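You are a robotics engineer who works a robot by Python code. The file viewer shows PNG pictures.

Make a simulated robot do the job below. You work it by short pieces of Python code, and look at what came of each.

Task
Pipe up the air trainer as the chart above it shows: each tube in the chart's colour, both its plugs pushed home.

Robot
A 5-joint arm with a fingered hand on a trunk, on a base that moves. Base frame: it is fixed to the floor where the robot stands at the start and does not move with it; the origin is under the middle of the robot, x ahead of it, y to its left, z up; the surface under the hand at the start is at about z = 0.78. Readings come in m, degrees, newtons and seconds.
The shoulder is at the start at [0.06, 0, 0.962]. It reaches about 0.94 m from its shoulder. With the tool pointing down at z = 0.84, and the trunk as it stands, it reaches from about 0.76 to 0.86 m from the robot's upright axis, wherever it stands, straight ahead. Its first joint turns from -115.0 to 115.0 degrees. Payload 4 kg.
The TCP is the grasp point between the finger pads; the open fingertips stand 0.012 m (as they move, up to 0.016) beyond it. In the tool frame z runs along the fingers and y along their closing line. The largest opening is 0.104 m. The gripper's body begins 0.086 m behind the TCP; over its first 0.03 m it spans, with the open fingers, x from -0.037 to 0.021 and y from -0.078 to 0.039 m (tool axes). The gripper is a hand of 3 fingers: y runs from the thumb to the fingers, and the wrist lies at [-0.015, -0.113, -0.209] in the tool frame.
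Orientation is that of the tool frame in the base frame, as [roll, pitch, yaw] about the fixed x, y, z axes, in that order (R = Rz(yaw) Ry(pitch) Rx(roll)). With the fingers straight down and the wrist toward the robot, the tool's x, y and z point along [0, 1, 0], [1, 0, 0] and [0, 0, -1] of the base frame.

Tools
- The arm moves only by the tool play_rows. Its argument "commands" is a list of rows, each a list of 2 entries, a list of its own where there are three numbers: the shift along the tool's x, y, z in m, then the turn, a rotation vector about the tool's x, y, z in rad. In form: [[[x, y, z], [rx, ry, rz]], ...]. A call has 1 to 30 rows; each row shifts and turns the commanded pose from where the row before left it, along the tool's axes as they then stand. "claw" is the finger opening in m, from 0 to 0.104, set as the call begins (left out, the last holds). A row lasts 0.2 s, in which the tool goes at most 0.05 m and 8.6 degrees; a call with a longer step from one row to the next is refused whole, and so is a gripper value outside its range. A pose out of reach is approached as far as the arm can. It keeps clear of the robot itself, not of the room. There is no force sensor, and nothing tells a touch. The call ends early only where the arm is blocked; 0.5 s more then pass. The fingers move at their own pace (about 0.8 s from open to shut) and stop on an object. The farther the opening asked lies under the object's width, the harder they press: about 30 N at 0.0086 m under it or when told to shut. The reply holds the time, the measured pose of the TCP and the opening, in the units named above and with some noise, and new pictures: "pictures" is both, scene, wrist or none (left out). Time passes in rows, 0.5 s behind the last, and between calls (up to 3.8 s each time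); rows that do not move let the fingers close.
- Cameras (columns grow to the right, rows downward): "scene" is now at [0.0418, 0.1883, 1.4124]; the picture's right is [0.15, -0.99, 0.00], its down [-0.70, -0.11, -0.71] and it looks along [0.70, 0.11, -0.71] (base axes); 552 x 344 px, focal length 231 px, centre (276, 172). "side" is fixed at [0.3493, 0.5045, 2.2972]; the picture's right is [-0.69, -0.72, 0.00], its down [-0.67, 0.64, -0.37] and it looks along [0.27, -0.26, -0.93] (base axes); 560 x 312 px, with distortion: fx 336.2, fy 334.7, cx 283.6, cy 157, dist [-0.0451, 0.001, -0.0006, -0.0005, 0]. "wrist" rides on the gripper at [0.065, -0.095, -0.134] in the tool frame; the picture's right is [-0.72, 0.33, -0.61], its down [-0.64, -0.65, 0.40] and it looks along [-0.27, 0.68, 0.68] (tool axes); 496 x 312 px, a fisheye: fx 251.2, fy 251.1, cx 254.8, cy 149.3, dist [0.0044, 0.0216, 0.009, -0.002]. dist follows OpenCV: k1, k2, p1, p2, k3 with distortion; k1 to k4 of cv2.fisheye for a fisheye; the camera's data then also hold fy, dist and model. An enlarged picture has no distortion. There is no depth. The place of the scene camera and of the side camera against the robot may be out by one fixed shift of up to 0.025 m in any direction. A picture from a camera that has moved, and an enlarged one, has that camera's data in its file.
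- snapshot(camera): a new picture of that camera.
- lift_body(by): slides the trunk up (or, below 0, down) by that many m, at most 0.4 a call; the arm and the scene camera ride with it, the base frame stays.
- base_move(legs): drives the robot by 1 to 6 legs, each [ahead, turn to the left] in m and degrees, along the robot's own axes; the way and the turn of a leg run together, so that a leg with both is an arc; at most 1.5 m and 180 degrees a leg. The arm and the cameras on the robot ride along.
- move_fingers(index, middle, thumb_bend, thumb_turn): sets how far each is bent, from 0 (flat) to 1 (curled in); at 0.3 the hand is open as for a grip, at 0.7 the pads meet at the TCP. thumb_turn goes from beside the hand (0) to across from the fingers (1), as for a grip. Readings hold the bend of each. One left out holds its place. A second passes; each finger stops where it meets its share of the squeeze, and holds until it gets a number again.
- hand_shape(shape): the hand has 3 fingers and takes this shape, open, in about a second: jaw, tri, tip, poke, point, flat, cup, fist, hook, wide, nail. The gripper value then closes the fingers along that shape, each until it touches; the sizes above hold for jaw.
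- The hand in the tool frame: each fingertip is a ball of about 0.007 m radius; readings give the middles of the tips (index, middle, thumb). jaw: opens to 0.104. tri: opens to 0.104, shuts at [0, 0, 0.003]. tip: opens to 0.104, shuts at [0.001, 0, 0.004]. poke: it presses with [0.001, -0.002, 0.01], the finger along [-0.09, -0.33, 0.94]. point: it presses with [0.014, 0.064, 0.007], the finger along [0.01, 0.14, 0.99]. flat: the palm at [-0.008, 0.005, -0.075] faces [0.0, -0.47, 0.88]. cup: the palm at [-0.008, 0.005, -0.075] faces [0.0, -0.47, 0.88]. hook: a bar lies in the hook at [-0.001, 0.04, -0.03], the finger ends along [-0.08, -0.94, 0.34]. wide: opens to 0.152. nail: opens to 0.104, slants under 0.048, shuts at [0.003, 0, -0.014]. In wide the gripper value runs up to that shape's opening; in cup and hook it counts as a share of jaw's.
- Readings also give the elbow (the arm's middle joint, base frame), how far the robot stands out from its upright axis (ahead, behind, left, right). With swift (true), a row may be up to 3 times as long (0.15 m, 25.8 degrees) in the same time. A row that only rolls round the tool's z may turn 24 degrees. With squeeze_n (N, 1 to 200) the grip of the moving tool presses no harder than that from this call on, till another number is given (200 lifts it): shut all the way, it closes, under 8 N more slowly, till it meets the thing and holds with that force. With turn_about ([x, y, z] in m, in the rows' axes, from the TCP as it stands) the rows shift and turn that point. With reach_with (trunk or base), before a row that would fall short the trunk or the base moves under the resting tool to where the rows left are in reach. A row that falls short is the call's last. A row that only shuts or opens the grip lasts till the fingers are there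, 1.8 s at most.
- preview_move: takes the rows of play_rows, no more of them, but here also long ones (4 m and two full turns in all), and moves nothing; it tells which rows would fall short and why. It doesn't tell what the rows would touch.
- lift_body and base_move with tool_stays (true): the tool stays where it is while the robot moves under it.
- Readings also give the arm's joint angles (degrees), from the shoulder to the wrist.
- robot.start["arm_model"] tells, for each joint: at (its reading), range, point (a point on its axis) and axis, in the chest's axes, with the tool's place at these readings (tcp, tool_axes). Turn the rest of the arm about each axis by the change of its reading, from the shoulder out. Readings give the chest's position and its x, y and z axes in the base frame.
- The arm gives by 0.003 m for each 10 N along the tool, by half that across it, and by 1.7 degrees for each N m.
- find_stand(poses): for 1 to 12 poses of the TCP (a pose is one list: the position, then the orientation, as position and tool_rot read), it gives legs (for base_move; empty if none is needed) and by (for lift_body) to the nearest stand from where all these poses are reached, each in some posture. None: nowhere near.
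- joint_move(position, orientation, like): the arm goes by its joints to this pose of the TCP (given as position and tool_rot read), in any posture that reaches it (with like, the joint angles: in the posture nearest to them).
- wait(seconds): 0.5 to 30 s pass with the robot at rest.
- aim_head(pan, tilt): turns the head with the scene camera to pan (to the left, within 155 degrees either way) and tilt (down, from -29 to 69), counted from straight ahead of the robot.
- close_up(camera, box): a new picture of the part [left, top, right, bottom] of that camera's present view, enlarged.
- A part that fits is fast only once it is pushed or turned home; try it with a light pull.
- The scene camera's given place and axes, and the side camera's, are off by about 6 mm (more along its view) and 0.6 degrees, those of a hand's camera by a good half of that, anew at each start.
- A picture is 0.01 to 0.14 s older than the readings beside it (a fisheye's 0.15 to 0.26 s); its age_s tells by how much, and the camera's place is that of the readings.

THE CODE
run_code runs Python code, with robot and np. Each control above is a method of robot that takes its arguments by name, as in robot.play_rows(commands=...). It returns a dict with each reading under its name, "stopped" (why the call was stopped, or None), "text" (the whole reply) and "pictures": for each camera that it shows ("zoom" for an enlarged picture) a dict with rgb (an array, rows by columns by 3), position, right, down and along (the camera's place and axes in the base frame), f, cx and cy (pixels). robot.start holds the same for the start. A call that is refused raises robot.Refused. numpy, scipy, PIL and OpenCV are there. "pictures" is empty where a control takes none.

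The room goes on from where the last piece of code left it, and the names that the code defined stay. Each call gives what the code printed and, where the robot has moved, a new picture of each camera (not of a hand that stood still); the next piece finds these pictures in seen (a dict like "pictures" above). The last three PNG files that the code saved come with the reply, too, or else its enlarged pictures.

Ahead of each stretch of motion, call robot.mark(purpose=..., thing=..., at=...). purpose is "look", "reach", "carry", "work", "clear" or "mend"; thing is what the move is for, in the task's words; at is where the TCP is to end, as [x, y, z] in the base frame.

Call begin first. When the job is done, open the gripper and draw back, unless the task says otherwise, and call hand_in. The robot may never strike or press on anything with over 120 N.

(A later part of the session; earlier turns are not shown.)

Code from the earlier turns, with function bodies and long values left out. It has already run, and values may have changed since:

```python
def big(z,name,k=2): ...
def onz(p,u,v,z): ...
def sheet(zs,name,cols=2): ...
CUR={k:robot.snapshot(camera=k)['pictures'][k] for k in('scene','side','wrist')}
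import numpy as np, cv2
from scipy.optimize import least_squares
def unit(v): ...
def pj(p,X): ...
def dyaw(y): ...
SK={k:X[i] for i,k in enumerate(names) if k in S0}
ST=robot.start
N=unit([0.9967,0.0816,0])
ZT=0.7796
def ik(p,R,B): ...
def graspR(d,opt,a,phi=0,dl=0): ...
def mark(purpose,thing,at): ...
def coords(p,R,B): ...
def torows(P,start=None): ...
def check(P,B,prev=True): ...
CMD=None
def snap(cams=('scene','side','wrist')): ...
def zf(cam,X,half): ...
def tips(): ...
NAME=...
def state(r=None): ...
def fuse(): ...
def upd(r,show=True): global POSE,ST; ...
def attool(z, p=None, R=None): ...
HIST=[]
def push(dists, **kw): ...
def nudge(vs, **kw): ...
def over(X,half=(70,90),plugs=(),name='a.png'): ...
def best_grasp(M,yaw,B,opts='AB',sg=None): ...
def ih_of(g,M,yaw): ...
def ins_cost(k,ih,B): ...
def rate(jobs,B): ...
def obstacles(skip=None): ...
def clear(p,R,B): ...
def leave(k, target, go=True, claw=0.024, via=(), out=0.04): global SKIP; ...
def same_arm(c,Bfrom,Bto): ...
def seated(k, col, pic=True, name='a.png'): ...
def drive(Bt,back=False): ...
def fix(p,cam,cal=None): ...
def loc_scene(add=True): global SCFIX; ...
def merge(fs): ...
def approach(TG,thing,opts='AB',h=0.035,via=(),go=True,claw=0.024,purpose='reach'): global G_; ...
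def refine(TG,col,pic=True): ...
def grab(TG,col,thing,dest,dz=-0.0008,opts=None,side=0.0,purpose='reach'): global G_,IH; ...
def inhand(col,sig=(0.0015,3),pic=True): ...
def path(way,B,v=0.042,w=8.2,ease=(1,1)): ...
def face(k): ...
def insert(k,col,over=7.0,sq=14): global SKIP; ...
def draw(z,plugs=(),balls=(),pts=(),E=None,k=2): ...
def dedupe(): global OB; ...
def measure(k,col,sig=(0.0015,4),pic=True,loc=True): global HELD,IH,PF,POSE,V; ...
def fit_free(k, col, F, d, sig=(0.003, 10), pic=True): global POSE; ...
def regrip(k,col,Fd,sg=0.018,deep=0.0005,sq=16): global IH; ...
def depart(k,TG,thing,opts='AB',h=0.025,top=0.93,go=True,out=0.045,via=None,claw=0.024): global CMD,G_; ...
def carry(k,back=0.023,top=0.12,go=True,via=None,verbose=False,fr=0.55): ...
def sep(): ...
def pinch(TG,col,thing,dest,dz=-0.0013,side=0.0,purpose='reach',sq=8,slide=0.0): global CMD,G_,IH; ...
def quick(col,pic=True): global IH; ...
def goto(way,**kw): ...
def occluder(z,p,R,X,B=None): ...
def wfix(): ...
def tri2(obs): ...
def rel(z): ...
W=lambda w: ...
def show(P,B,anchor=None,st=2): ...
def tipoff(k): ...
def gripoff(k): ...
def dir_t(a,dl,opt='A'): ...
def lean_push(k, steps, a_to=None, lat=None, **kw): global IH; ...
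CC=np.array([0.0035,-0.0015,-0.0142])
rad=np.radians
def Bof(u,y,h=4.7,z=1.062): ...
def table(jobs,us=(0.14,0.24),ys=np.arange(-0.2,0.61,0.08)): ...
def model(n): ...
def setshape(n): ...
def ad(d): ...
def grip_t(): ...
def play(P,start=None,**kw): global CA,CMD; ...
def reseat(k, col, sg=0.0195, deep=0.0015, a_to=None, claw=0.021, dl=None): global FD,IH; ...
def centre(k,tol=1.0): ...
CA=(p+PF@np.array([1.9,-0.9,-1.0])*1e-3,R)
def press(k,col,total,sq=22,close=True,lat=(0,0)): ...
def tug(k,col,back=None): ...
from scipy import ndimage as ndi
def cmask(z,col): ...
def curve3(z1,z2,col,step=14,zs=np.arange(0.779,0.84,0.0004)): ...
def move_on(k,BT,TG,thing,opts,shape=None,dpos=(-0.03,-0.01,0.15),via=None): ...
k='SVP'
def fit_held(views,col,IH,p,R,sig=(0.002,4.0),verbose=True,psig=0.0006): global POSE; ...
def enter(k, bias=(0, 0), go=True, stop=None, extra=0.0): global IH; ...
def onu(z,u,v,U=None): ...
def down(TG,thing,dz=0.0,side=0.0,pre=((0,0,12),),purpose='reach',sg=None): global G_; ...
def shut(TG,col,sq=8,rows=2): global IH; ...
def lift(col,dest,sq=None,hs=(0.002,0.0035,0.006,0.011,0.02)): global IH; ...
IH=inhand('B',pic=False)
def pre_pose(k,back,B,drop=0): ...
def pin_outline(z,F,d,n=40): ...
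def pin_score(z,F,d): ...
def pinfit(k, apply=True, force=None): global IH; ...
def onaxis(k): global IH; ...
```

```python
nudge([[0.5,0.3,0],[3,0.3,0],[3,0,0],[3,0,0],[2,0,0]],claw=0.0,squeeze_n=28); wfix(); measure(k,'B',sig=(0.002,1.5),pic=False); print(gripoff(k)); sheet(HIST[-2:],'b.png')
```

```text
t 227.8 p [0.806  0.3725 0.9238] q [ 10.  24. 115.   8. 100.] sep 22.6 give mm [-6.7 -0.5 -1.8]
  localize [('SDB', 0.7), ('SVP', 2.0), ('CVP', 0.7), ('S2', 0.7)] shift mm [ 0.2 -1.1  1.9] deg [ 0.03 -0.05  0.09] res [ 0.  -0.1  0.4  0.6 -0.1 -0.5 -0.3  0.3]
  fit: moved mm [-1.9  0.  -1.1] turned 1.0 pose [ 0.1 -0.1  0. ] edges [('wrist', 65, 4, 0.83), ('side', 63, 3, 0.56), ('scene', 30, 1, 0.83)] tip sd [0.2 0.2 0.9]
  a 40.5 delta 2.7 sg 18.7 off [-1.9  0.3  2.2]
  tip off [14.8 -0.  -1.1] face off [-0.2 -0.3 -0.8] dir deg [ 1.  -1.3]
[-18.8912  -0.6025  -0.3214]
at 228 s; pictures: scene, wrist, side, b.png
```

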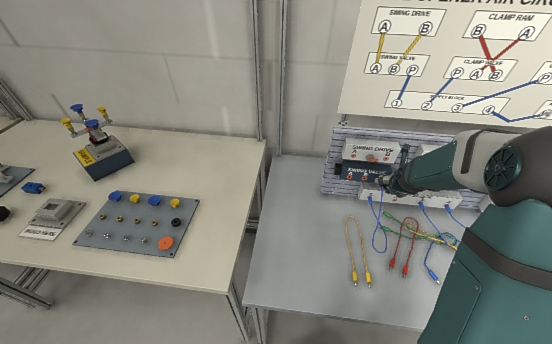

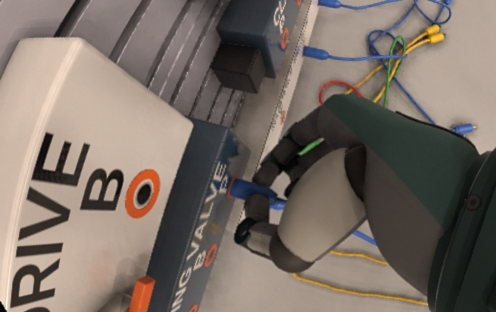

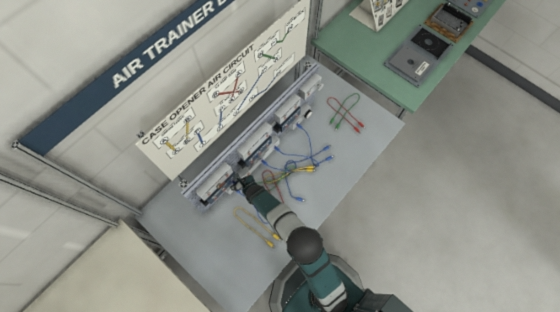

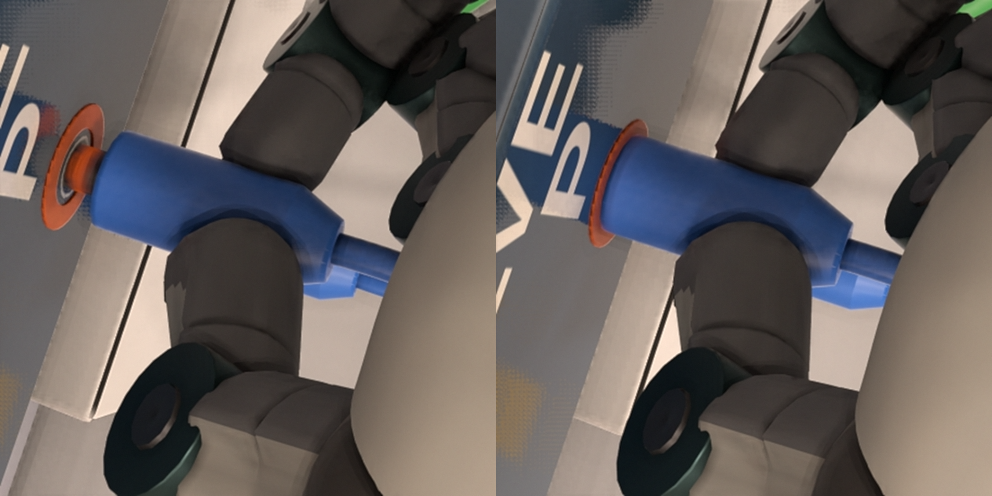

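```python
tug(k,'B',back=11)
X0=np.array([0.69,0.12,0.79]); snap()
ZS=zf('side',X0,26); ZC=zf('scene',X0,30); ZW=attool(zf('wrist',X0,60))
sheet([draw(ZS,k=3)],'a.png',1); sheet([draw(ZC,k=3)],'b.png',1); sheet([draw(ZW,k=2)],'c.png',1)
```

```text
t 229.0 p [0.8051 0.3733 0.9248] q [ 11.  24. 116.   7.  99.] sep 22.3 give mm [ 3.5  0.4 -0.7]
  localize [('SVB', 0.7), ('SVP', 2.0), ('CVP', 0.7), ('S2', 0.7)] shift mm [ 0.4 -2.1  1.1] deg [ 0.02 -0.   -0.03] res [-0.2 -0.4  0.5  1.1  0.  -0.5 -0.1  0.5]
  fit: moved mm [0.4 0.4 0.9] turned 0.6 pose [0.  0.  0.1] edges [('wrist', 78, 4, 0.68), ('side', 65, 3, 0.5), ('scene', 31, 0, 1.02)] tip sd [0.2 0.2 1. ]
  a 40.7 delta 3.2 sg 18.9 off [-2.6 -0.1  3. ]
  tip off [14.9 -0.1 -1.6] face off [-0.1 -0.3 -1.2] dir deg [ 0.7 -1.5]
  holds SVP
at 229 s; pictures: scene, wrist, side, a.png, b.png, c.png
```

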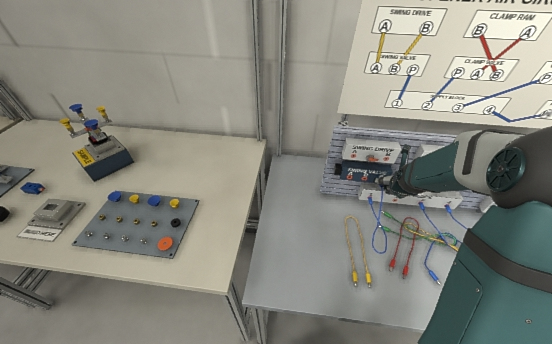

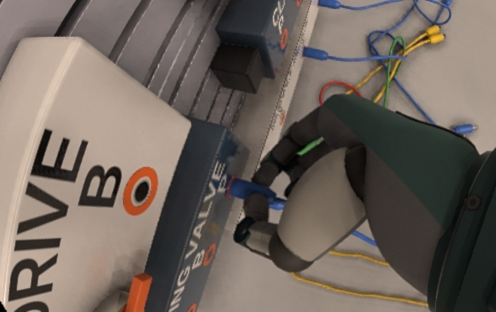

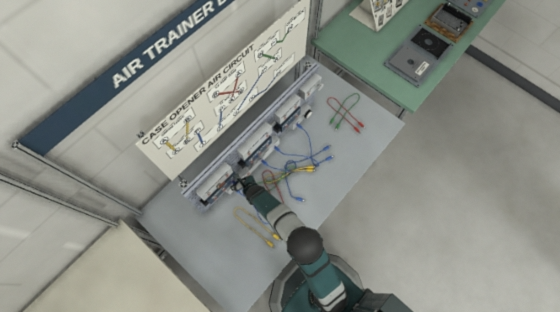

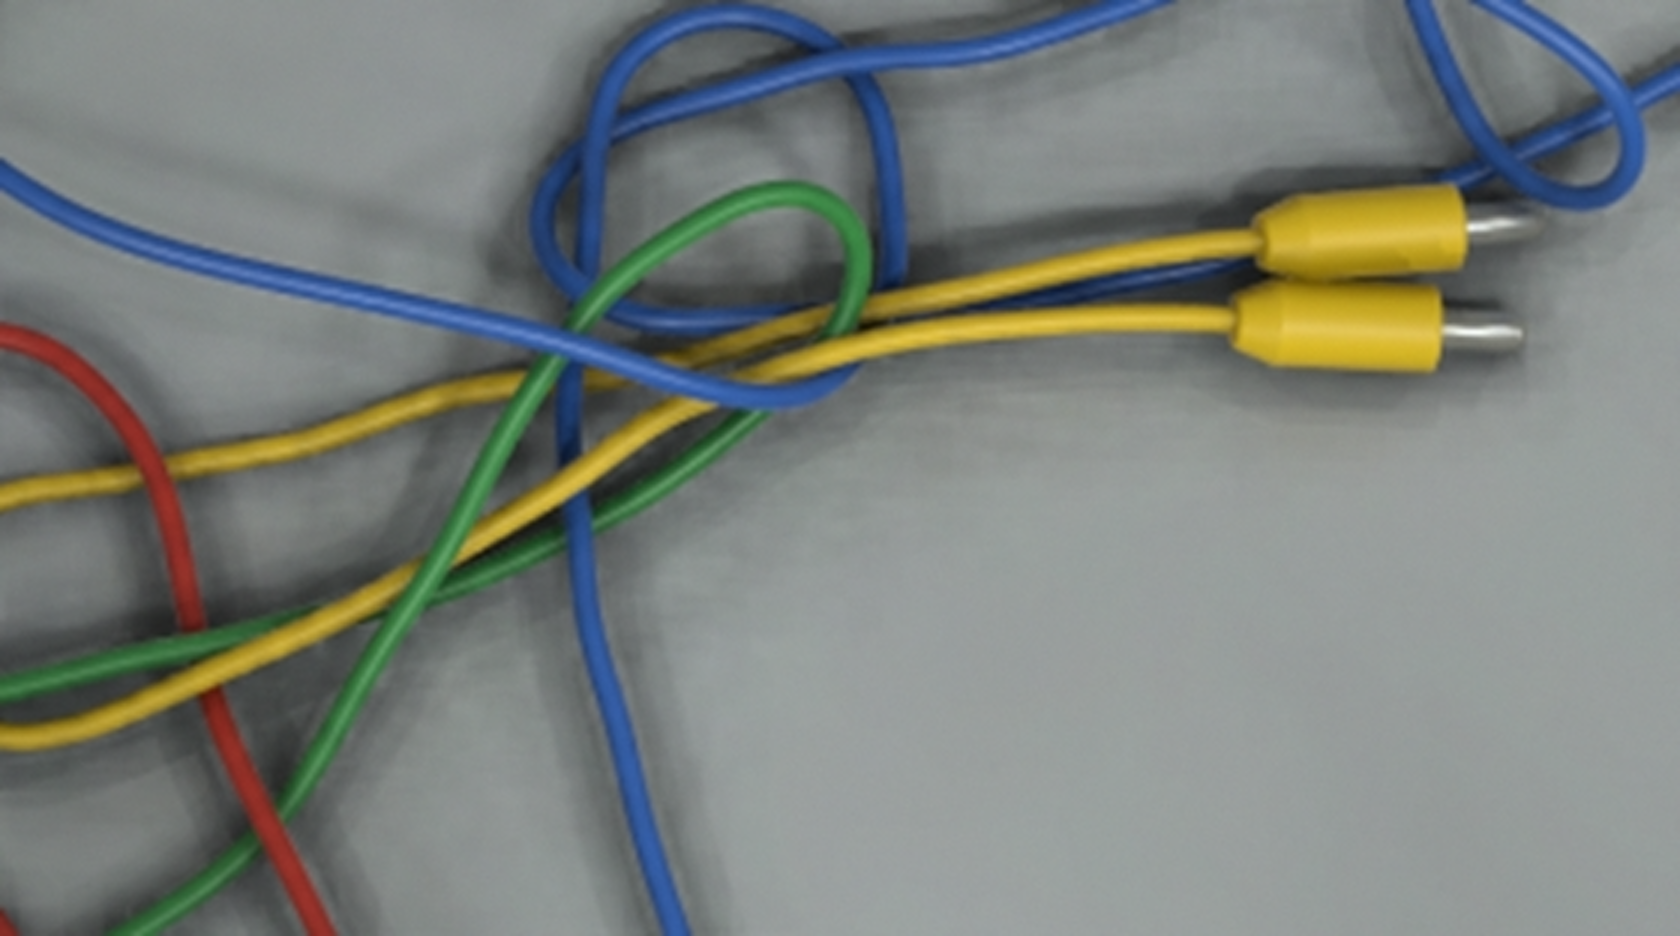

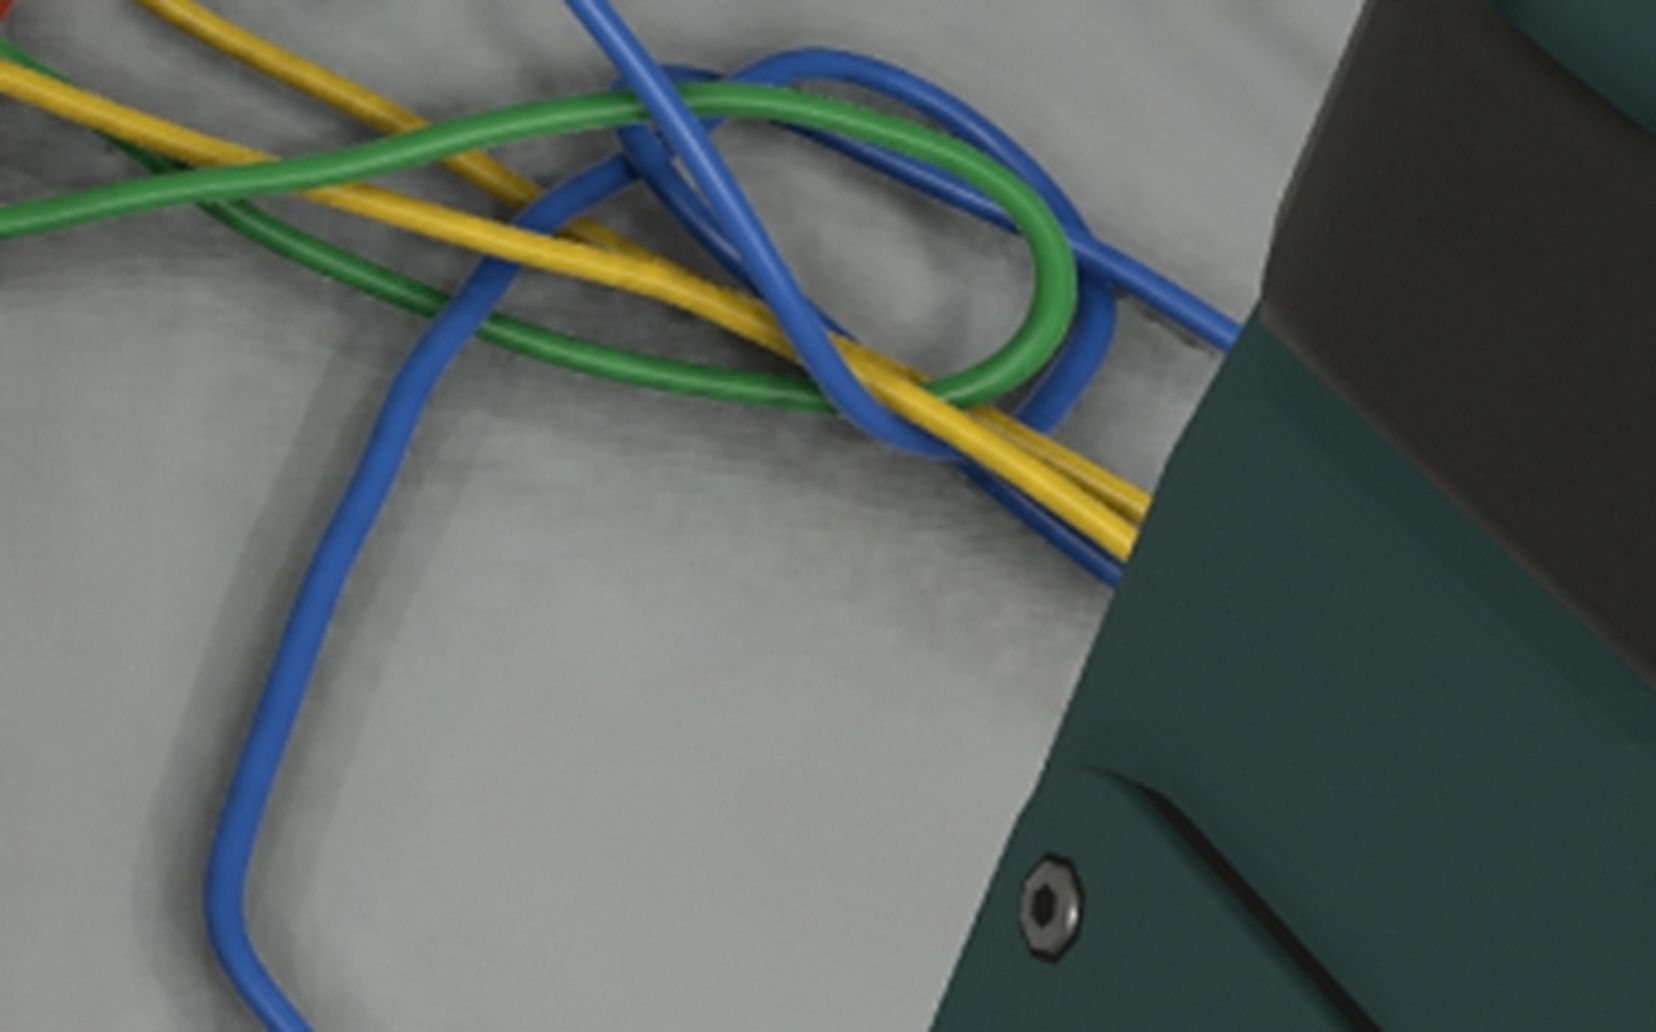

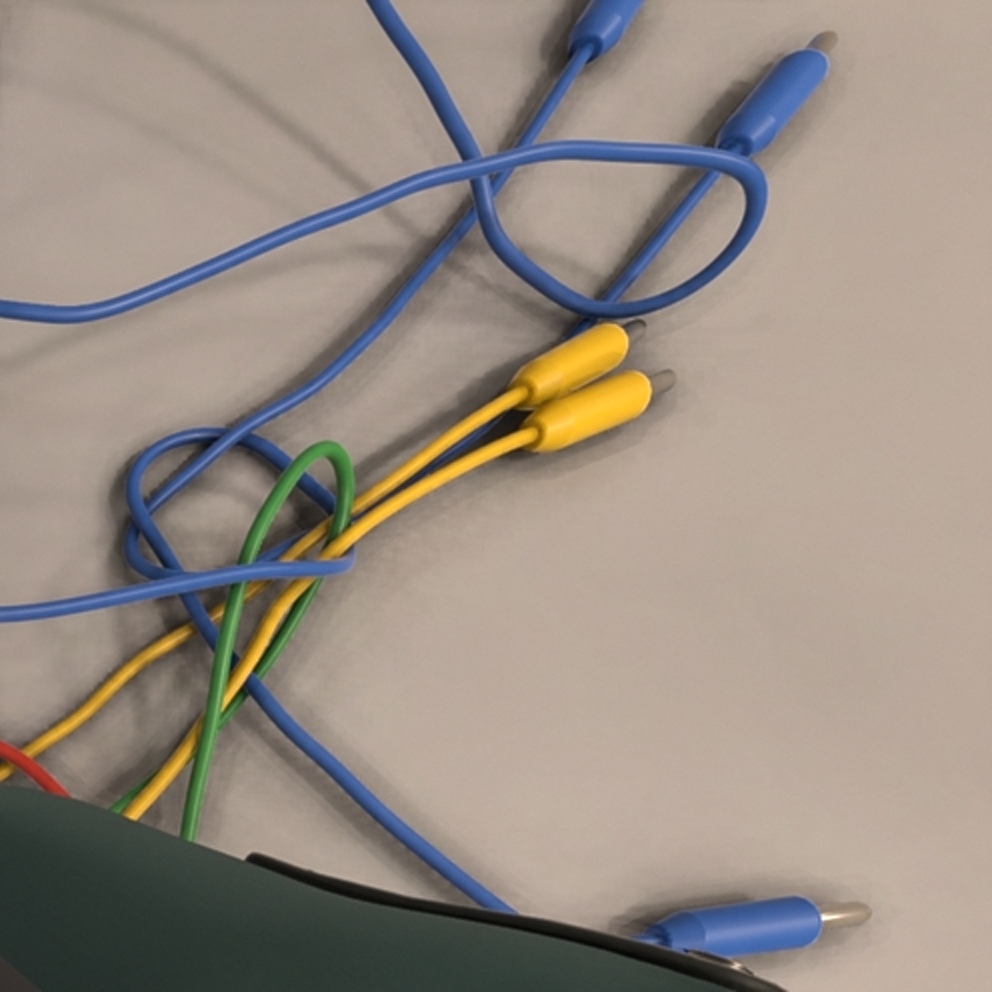

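```python
def curve3b(z1,z2,z3,col,step=16):
    d3=ndi.distance_transform_edt(cmask(z3,col)); out=[]
    for u,v,Xs in curve3(z1,z2,col,step):
        X=np.array(Xs); uv=pj(z3,X); s=ndi.map_coordinates(d3,[uv[:,1]-.5,uv[:,0]-.5],order=1)
        out.append((u,v,[(x,si) for x,si in zip(X,s)]))
    return sorted(out,key=lambda o:o[0])
for col in 'GY':
    for u,v,Xs in curve3b(ZS,ZC,ZW,col): 
        g=[(x[:2].round(3).tolist(),round(float(x[2]-ZT)*1000),round(float(s),1)) for x,s in Xs]; print(col,u*3,v*3,[a for a in g if a[2]>0] or g)
```

```text
G 783 192 [([0.72, 0.105], 36, 2.7)]
G 837 213 [([0.714, 0.1], 30, 3.9)]
G 858 267 [([0.705, 0.105], 34, 0.0)]
Y 258 651 [([0.728, 0.203], 11, 3.9)]
Y 261 450 [([0.753, 0.179], -1, 3.9)]
Y 324 621 [([0.725, 0.193], 12, 4.8)]
Y 342 429 [([0.747, 0.168], 1, 3.8)]
Y 369 597 [([0.723, 0.186], 12, 4.3)]
Y 423 402 [([0.742, 0.157], 1, 4.2)]
Y 504 522 [([0.717, 0.164], 15, 2.4)]
Y 546 498 [([0.715, 0.158], 17, 2.5)]
Y 588 468 [([0.714, 0.15], 16, 5.0)]
Y 597 381 [([0.726, 0.136], 1, 0.0)]
Y 639 429 [([0.713, 0.141], 18, 4.0)]
Y 684 408 [([0.711, 0.134], 18, 4.0)]
Y 705 351 [([0.718, 0.122], 6, 0.7)]
Y 810 357 [([0.703, 0.115], 18, 4.5)]
Y 873 336 [([0.699, 0.106], 17, 2.9)]
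Y 909 297 [([0.702, 0.096], 9, 0.5)]
Y 945 330 [([0.692, 0.098], 19, 4.1)]
Y 969 288 [([0.697, 0.088], 9, 3.7)]
at 229 s; pictures: none, as the robot has not moved
```

```python
def curveN(zs,col,step=14,zr=(0.779,0.85),mn=1.5):
    Ds=[ndi.gaussian_filter(ndi.distance_transform_edt(cmask(z,col)),1.0) for z in zs]; d1=Ds[0]
    rid=((d1>=np.roll(d1,1,0))&(d1>=np.roll(d1,-1,0))|(d1>=np.roll(d1,1,1))&(d1>=np.roll(d1,-1,1)))&(d1>2.0)
    pts=np.argwhere(rid); pts=pts[np.argsort(-d1[rid])]; keep=[]
    for q in pts:
        if all(np.hypot(*(q-k_))>step for k_ in keep): keep.append(q)
    out=[]
    for v,u in sorted(keep,key=lambda q:q[1]):
        A,Bq=onz(zs[0],u+.5,v+.5,zr[0]),onz(zs[0],u+.5,v+.5,zr[1]); X=A+(Bq-A)*np.linspace(0,1,180)[:,None]
        S=np.array([ndi.map_coordinates(Dm,(pj(z,X)[:,::-1]-.5).T,order=1) for z,Dm in zip(zs[1:],Ds[1:])]); s=np.sqrt(S).sum(0); i=s.argmax()
        if S[:,i].min()>=mn: out.append(X[i])
    return np.array(out)
for col in 'GB':
    C=curveN([ZS,ZC,ZW],col,mn=0.6); print(col,[(round(float(x[0]),3),round(float(x[1]),3),round(float(x[2]-ZT)*1000)) for x in C])
```

```text
G [(0.714, 0.197, 11), (0.72, 0.171, 20), (0.726, 0.125, 39), (0.725, 0.117, 35), (0.72, 0.105, 36), (0.714, 0.1, 30)]
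B [(0.734, 0.15, 40), (0.728, 0.147, 38), (0.747, 0.127, 9), (0.752, 0.121, 4), (0.724, 0.144, 9), (0.739, 0.129, 8), (0.723, 0.143, 37), (0.708, 0.157, 9), (0.702, 0.162, 9), (0.744, 0.121, 6), (0.697, 0.166, 9), (0.69, 0.169, 8), (0.753, 0.108, 7), (0.758, 0.101, 5), (0.683, 0.173, 7), (0.718, 0.139, 34), (0.674, 0.178, 7), (0.725, 0.127, 14), (0.669, 0.182, 7), (0.759, 0.092, 3), (0.663, 0.185, 7), (0.713, 0.136, 32), (0.745, 0.104, 21), (0.657, 0.188, 6), (0.721, 0.123, 15), (0.755, 0.082, 0), (0.718, 0.117, 8), (0.745, 0.089, 2), (0.704, 0.129, 26), (0.738, 0.086, 15), (0.701, 0.119, 16), (0.738, 0.077, 6), (0.734, 0.072, 5), (0.726, 0.078, 3), (0.714, 0.087, 5), (0.727, 0.064, 7)]
at 229 s; pictures: none, as the robot has not moved
```

```python
def tube_grasp(M,yaw,B,opt='A',a=12,wd=15):
    d=dyaw(yaw)
    def mk(x): R=graspR(d,opt,*np.radians(x)); return M-R@CC,R
    def f(x):
        q,e,far=ik(*mk(x),B); return [np.degrees(e)*20,(x[0]-a)/8,x[1]/3,x[2]/wd]
    s=least_squares(f,[a,0,0],max_nfev=20); p,R=mk(s.x); q,e,far=ik(p,R,B); print('  tube grasp',s.x.round(0),np.degrees(q).round(0),np.round(clear(p,R,B)[:2],3))
    return p,R
p,R,q,B=state(); MG=np.array([0.7235,0.113,ZT+0.0325]); gp=tube_grasp(MG,rad(-104),B,'A',12); cg=coords(*gp,B); c0=coords(p,R,B)
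u=unit(-R[:,2]-0.3*N); c1=c0+np.r_[u*0.045,0,0]; m1=c1*.65+cg*.35; m1[0]-=0.02; m1[2]=0.96; m1[3:]=c0[3:]*.7+cg[3:]*.3; m2=cg+[0,0.005,0.075,0,0]; m2[3:]=cg[3:]*.95+c0[3:]*.05
P=leave(k,cg+[0,0,0.035,0,0],go=False,via=[m1,m2],out=0.045)
def go_leave(k,P,thing,at,claw=0.023,claw2=None,n=4,purpose='reach'):
    global CA
    mark('clear','plug in socket '+NAME[k],P[n-1][0]); rows=torows(P,P[0])
    upd(robot.play_rows(commands=rows[:n],claw=claw,squeeze_n=12,pictures='none'),show=False); CA=P[n-1]
    mark(purpose,thing,at); kw={} if claw2 is None else dict(claw=claw2); play(P[n:],**kw)
SKIP=k; ok=check(P,B); SKIP=None
if ok:
    go_leave(k,P,'first green tube, by its loop, to free it',gp[0],claw=0.021,claw2=0.015)
    snap(); T=tips(); X=MG
    Z3=[zf('side',X,22),zf('scene',X,26),attool(zf('wrist',X,60))]; p,R,q,B=state(); tg=[(t+gp[0]-p,.0075) for t in(T[0],T[2])]
    sheet([draw(z,balls=tg,k=1) for z in Z3],'a.png',3)
```

```text
tube grasp [13. -0. -2.] [ 35.  41. 109.  -8. -20.] [0.029 0.002]
rows 17 min table 0.064 panel 0.012 far 0.000 qmin [ 11.  14. 109.  -4. -20.] qmax [ 35.  36. 124.  10.  99.]
every row is in reach
rows 17 min table 0.064 panel 0.012 far 0.000 qmin [ 11.  14. 109.  -4. -20.] qmax [ 35.  36. 124.  10.  99.]
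every row is in reach
  t 234.1 p [0.7206 0.1066 0.8376] q [ 36.  36. 110.  -4. -20.] sep 31.1 give mm [-2.7  0.1  1.7]
at 234 s; pictures: scene, wrist, side, a.png
```

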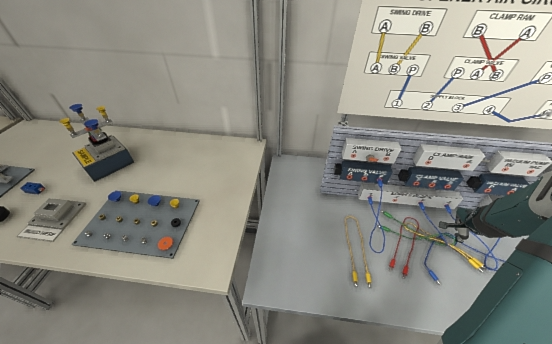

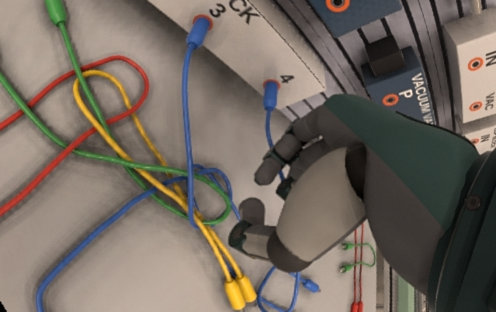

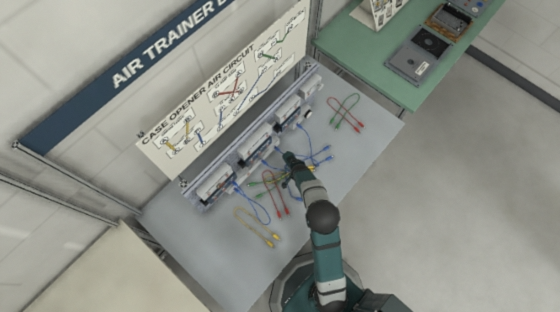

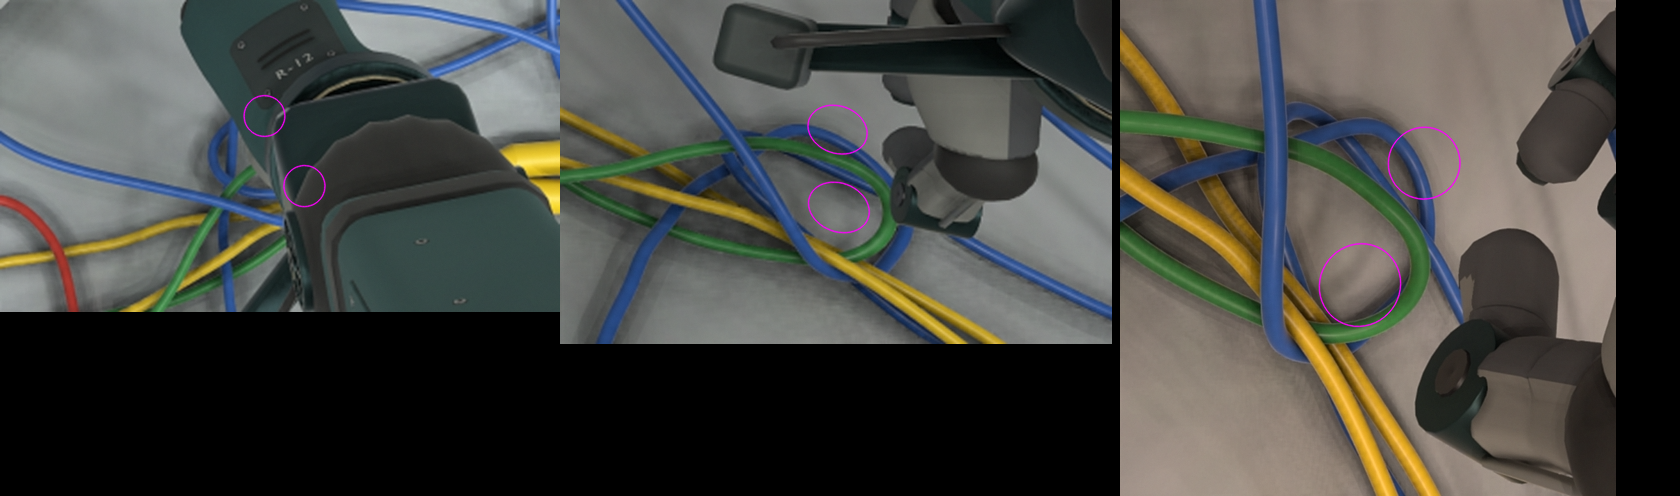

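```python
p,R,q,B=state(); P=path([coords(p,R,B),cg+[0,0,0.012,0,0],cg-[0,0,0.001,0,0]],B,v=0.016); play(P)
upd(robot.play_rows(commands=[[[0,0,0],[0,0,0]]]*1,claw=0.0,squeeze_n=12,pictures='none'),show=False); print(sep()); wfix()
snap(); T=tips(); X=(T[0]+T[2])/2
sheet([draw(zf('scene',X,26),k=1),draw(attool(zf('wrist',X,60)),k=1),HIST[-1]],'a.png',3)
```

```text
t 235.5 p [0.722  0.1074 0.7981] q [ 35.  41. 109.  -8. -20.] sep 31.1 give mm [-1.2  0.8 -1.8]
13.083577492413916
at 237 s; pictures: scene, wrist, side, a.png
```

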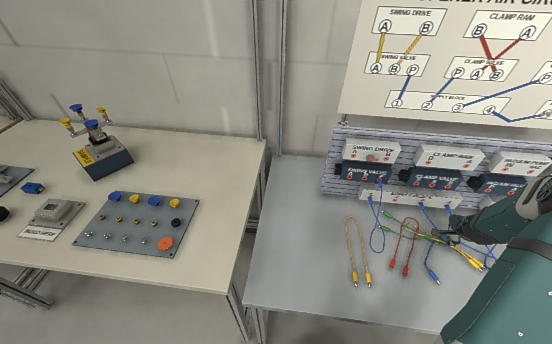

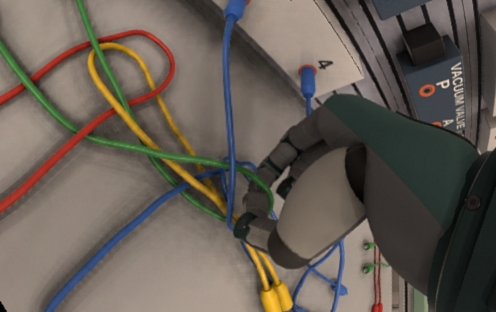

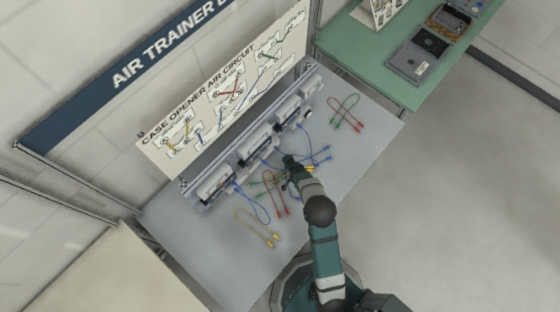

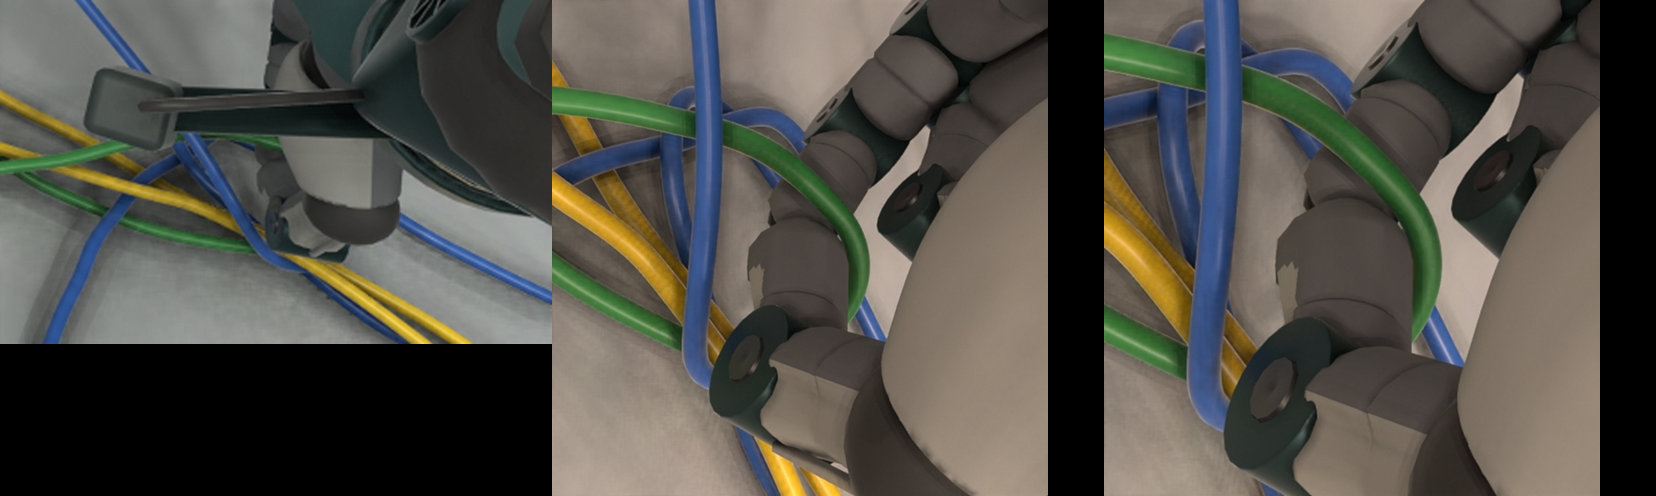

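```python
mark('carry','first green tube, out of the tangle',[0.55,-0.33,0.80])
p,R,q,B=state(); c0=coords(*CMD,B)
P=path([c0,c0+[-0.004,-0.012,0.028,0,0],c0+[-0.02,-0.07,0.055,0,rad(-4)],c0+[-0.035,-0.16,0.08,0,rad(-10)]],B,v=0.02)
if check(P,B): play(P,start=CMD,claw=0.0,squeeze_n=20)
snap(); sheet([draw(zf('side',np.array([0.68,0.10,0.79]),55),k=2)],'a.png',1); big(CUR['wrist'],'b.png')
```

```text
rows 12 min table 0.036 panel 0.006 far 0.000 qmin [ 36.  36.  92.  -8. -30.] qmax [ 49.  40. 109.   9. -20.]
every row is in reach
  t 239.7 p [ 0.6889 -0.0524  0.8798] q [ 48.  40.  92.   9. -31.] sep 8.3 give mm [ 0.7  0.9 -0.1]
at 240 s; pictures: scene, wrist, side, a.png, b.png
```

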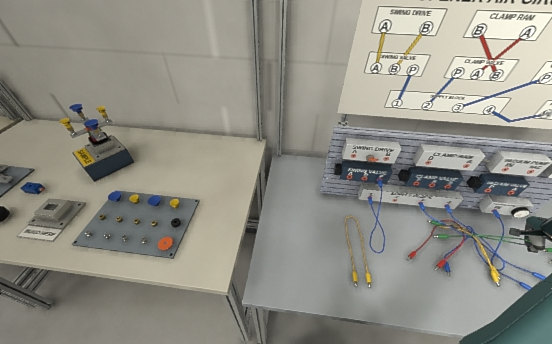

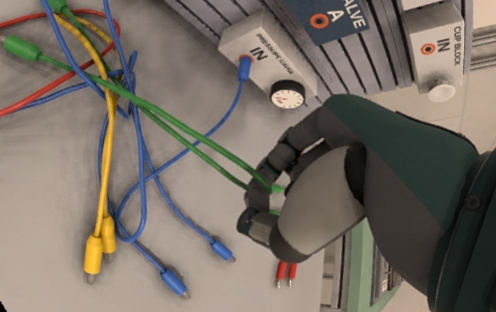

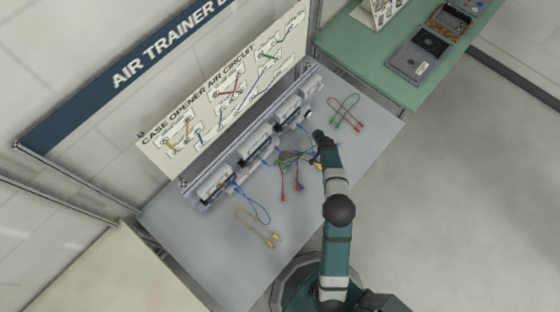

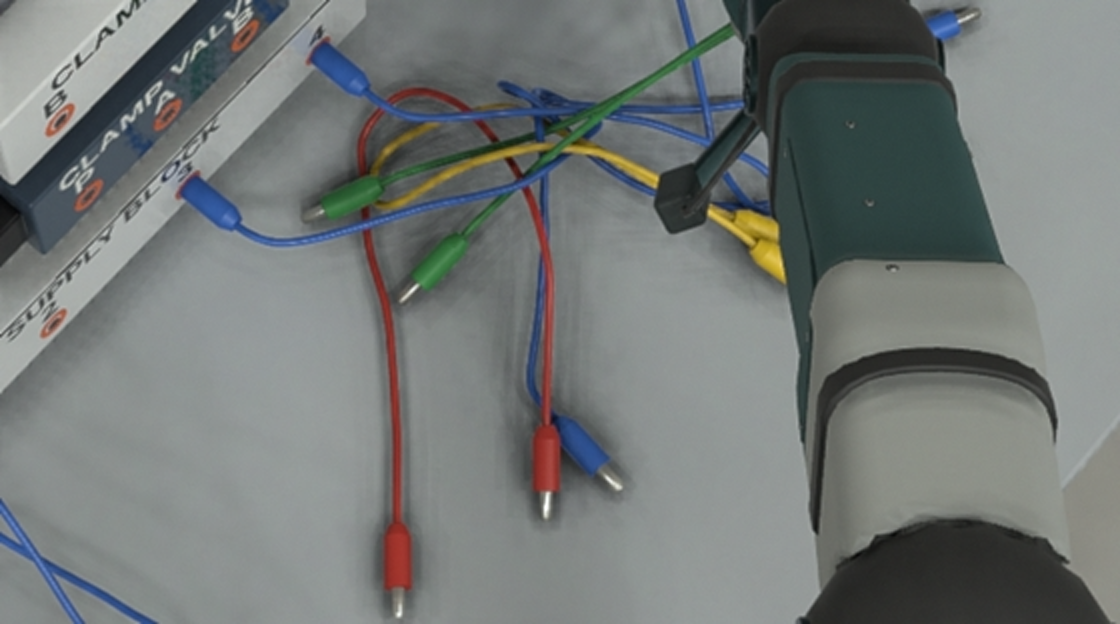

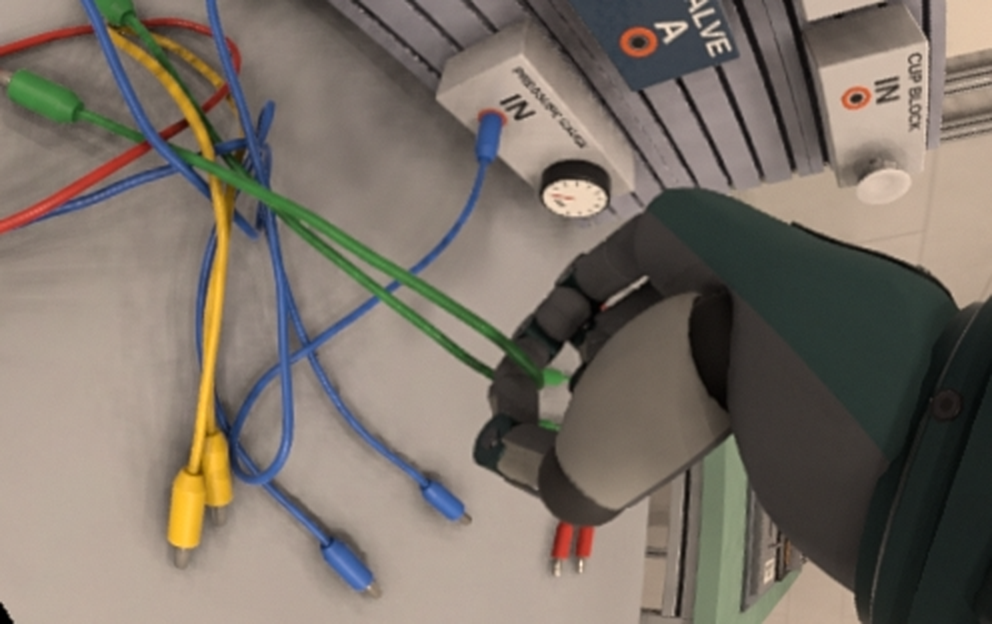

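```python
X0=np.array([0.715,0.07,0.80])
ZS=zf('side',X0,26); ZC=zf('scene',X0,34); ZW=attool(zf('wrist',X0+[0.01,0.02,0],75))
sheet([draw(ZS,k=3)],'a.png',1); sheet([draw(ZC,k=3)],'b.png',1); sheet([draw(ZW,k=2)],'c.png',1)
print(ST['fingertips'])
```

```text
[[0.0045, 0.0032, -0.0125], [-0.0086, -0.0019, -0.0587], [0.0013, -0.0044, -0.0136]]
at 240 s; pictures: a.png, b.png, c.png
```

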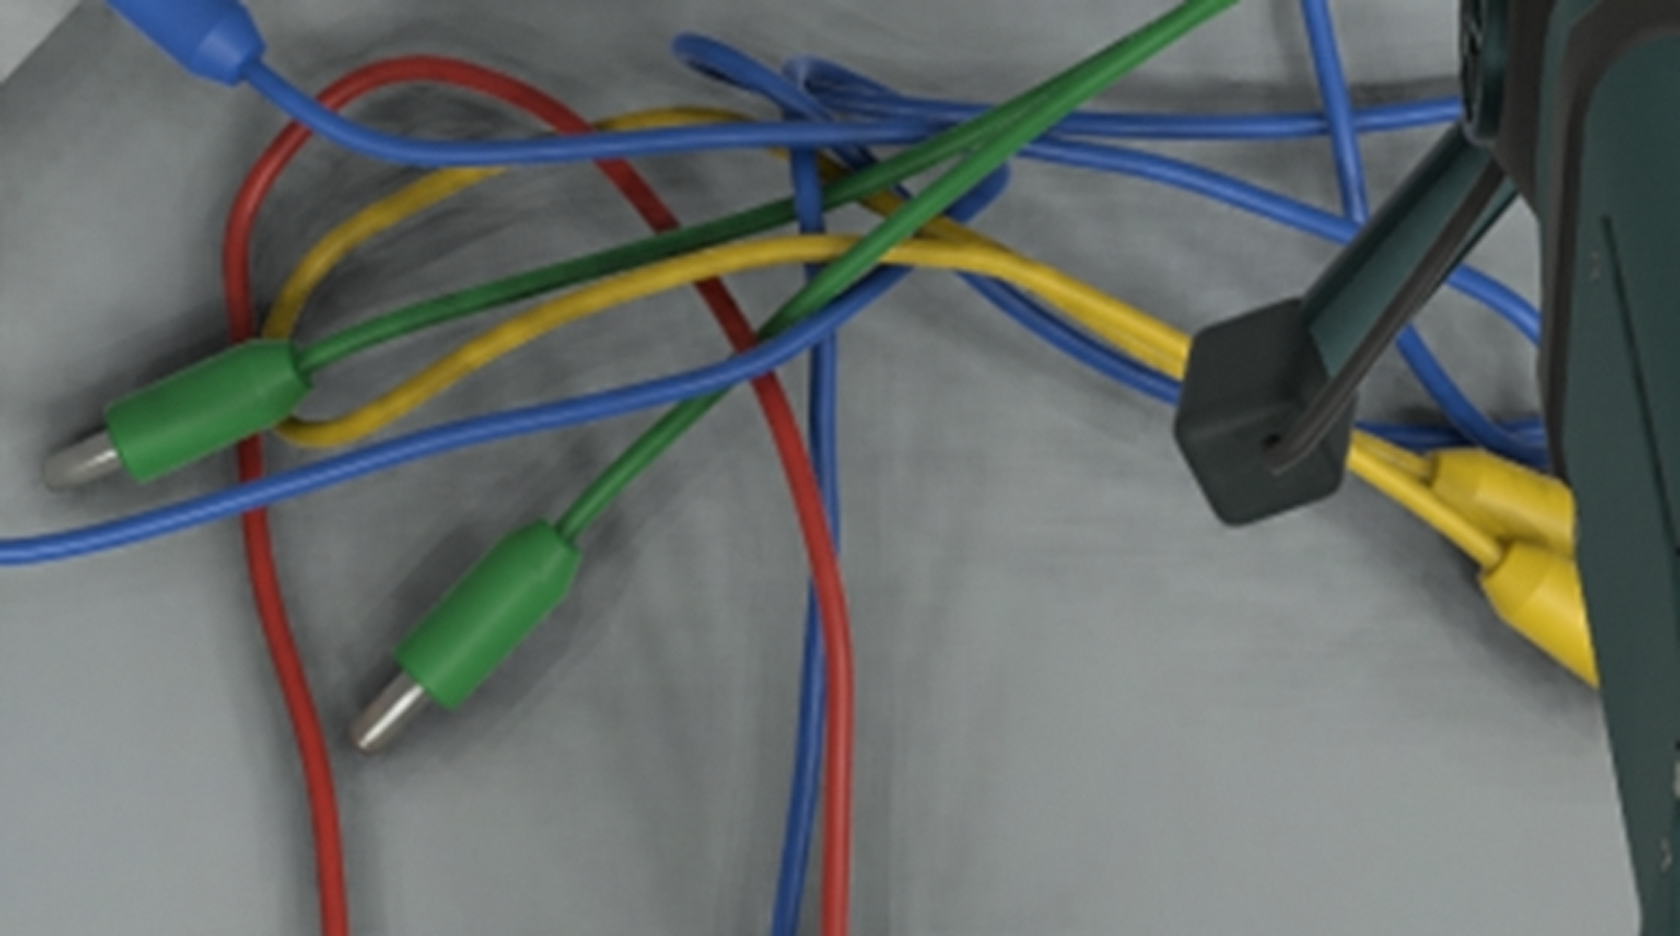

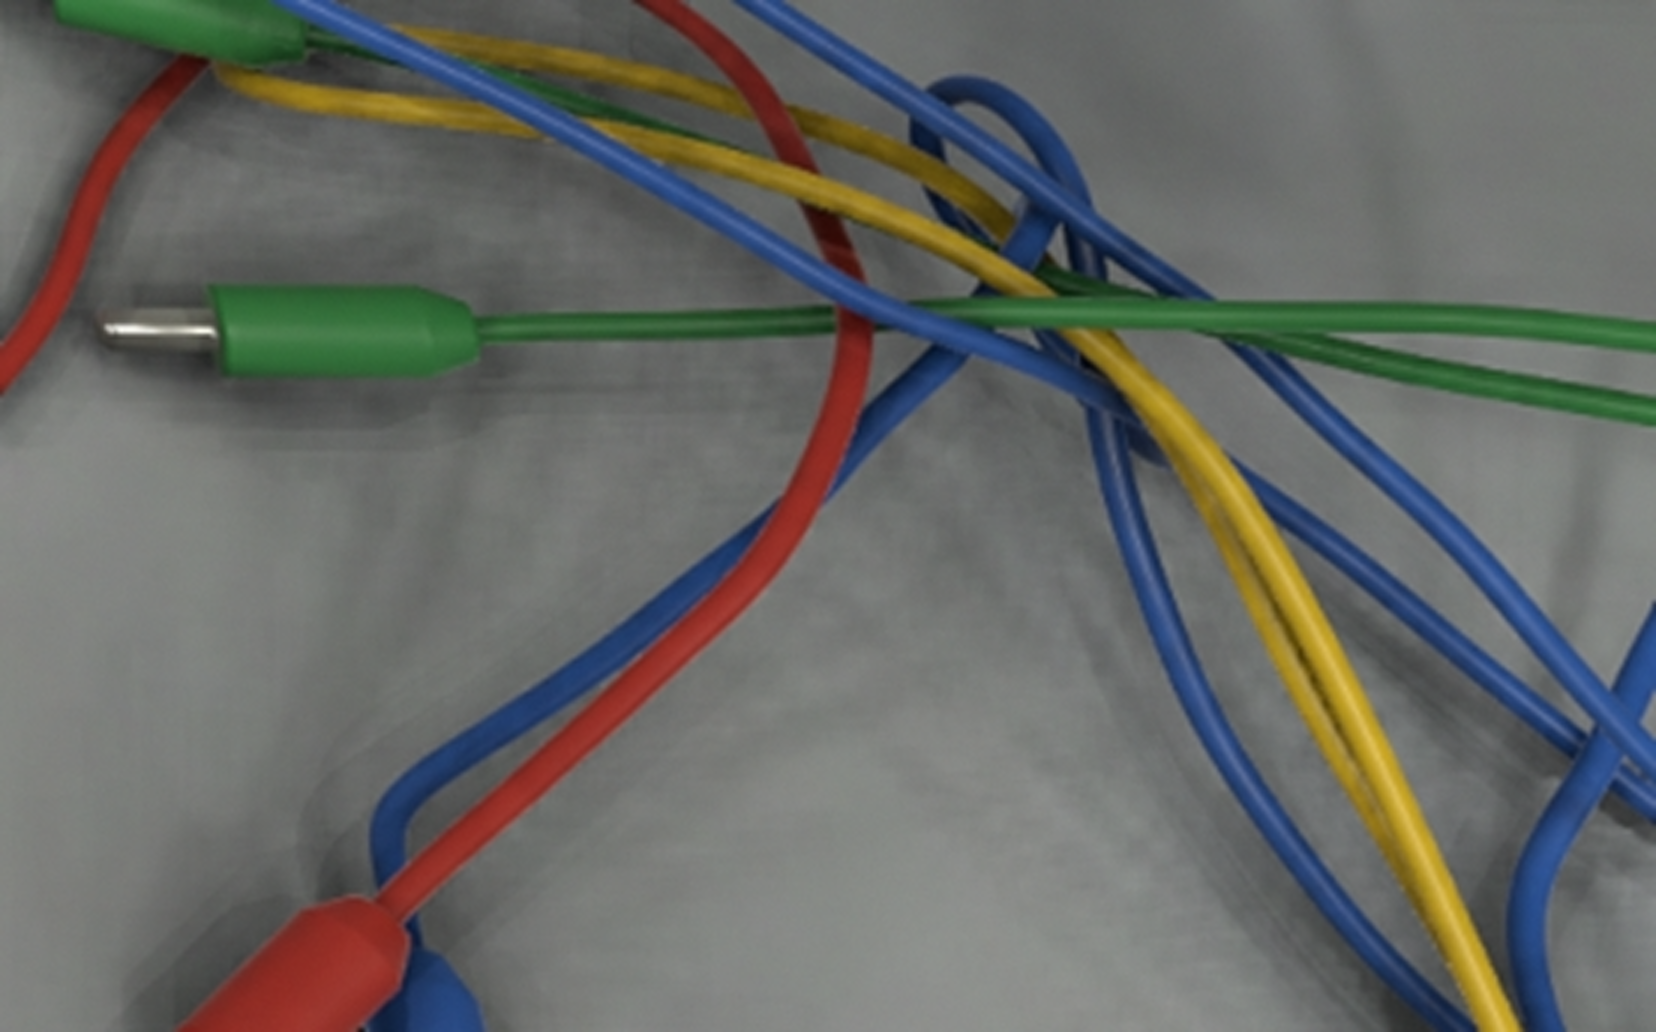

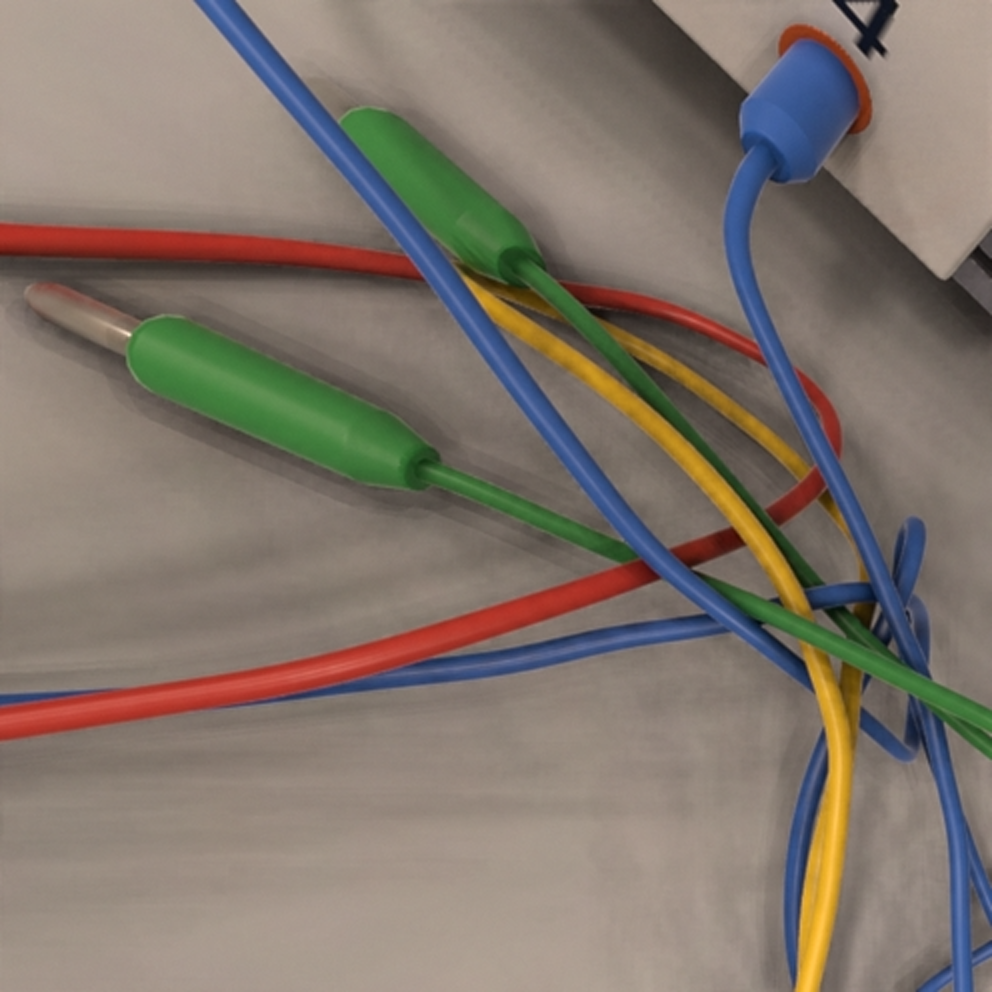

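```python
p,R,q,B=state(); c0=coords(*CMD,B)
P=path([c0,c0+[-0.005,0.02,0.085,0,0],c0+[-0.015,0.025,0.16,0,0],c0+[-0.03,0.01,0.225,0,0]],B,v=0.02)
if check(P,B): play(P,start=CMD,claw=0.0,squeeze_n=14)
snap(); sheet([draw(zf('side',np.array([0.68,0.08,0.82]),60),k=2)],'a.png',1); sheet([draw(zf('scene',np.array([0.68,0.08,0.86]),85),k=2)],'b.png',1)
```

```text
rows 14 min table 0.115 panel 0.092 far 0.000 qmin [ 48.  21.  84.  10. -30.] qmax [ 50.  39.  94.  36. -30.]
every row is in reach
  t 243.0 p [ 0.6602 -0.0425  1.1053] q [ 50.  21.  84.  36. -31.] sep 8.3 give mm [2.  0.7 0.4]
at 244 s; pictures: scene, wrist, side, a.png, b.png
```

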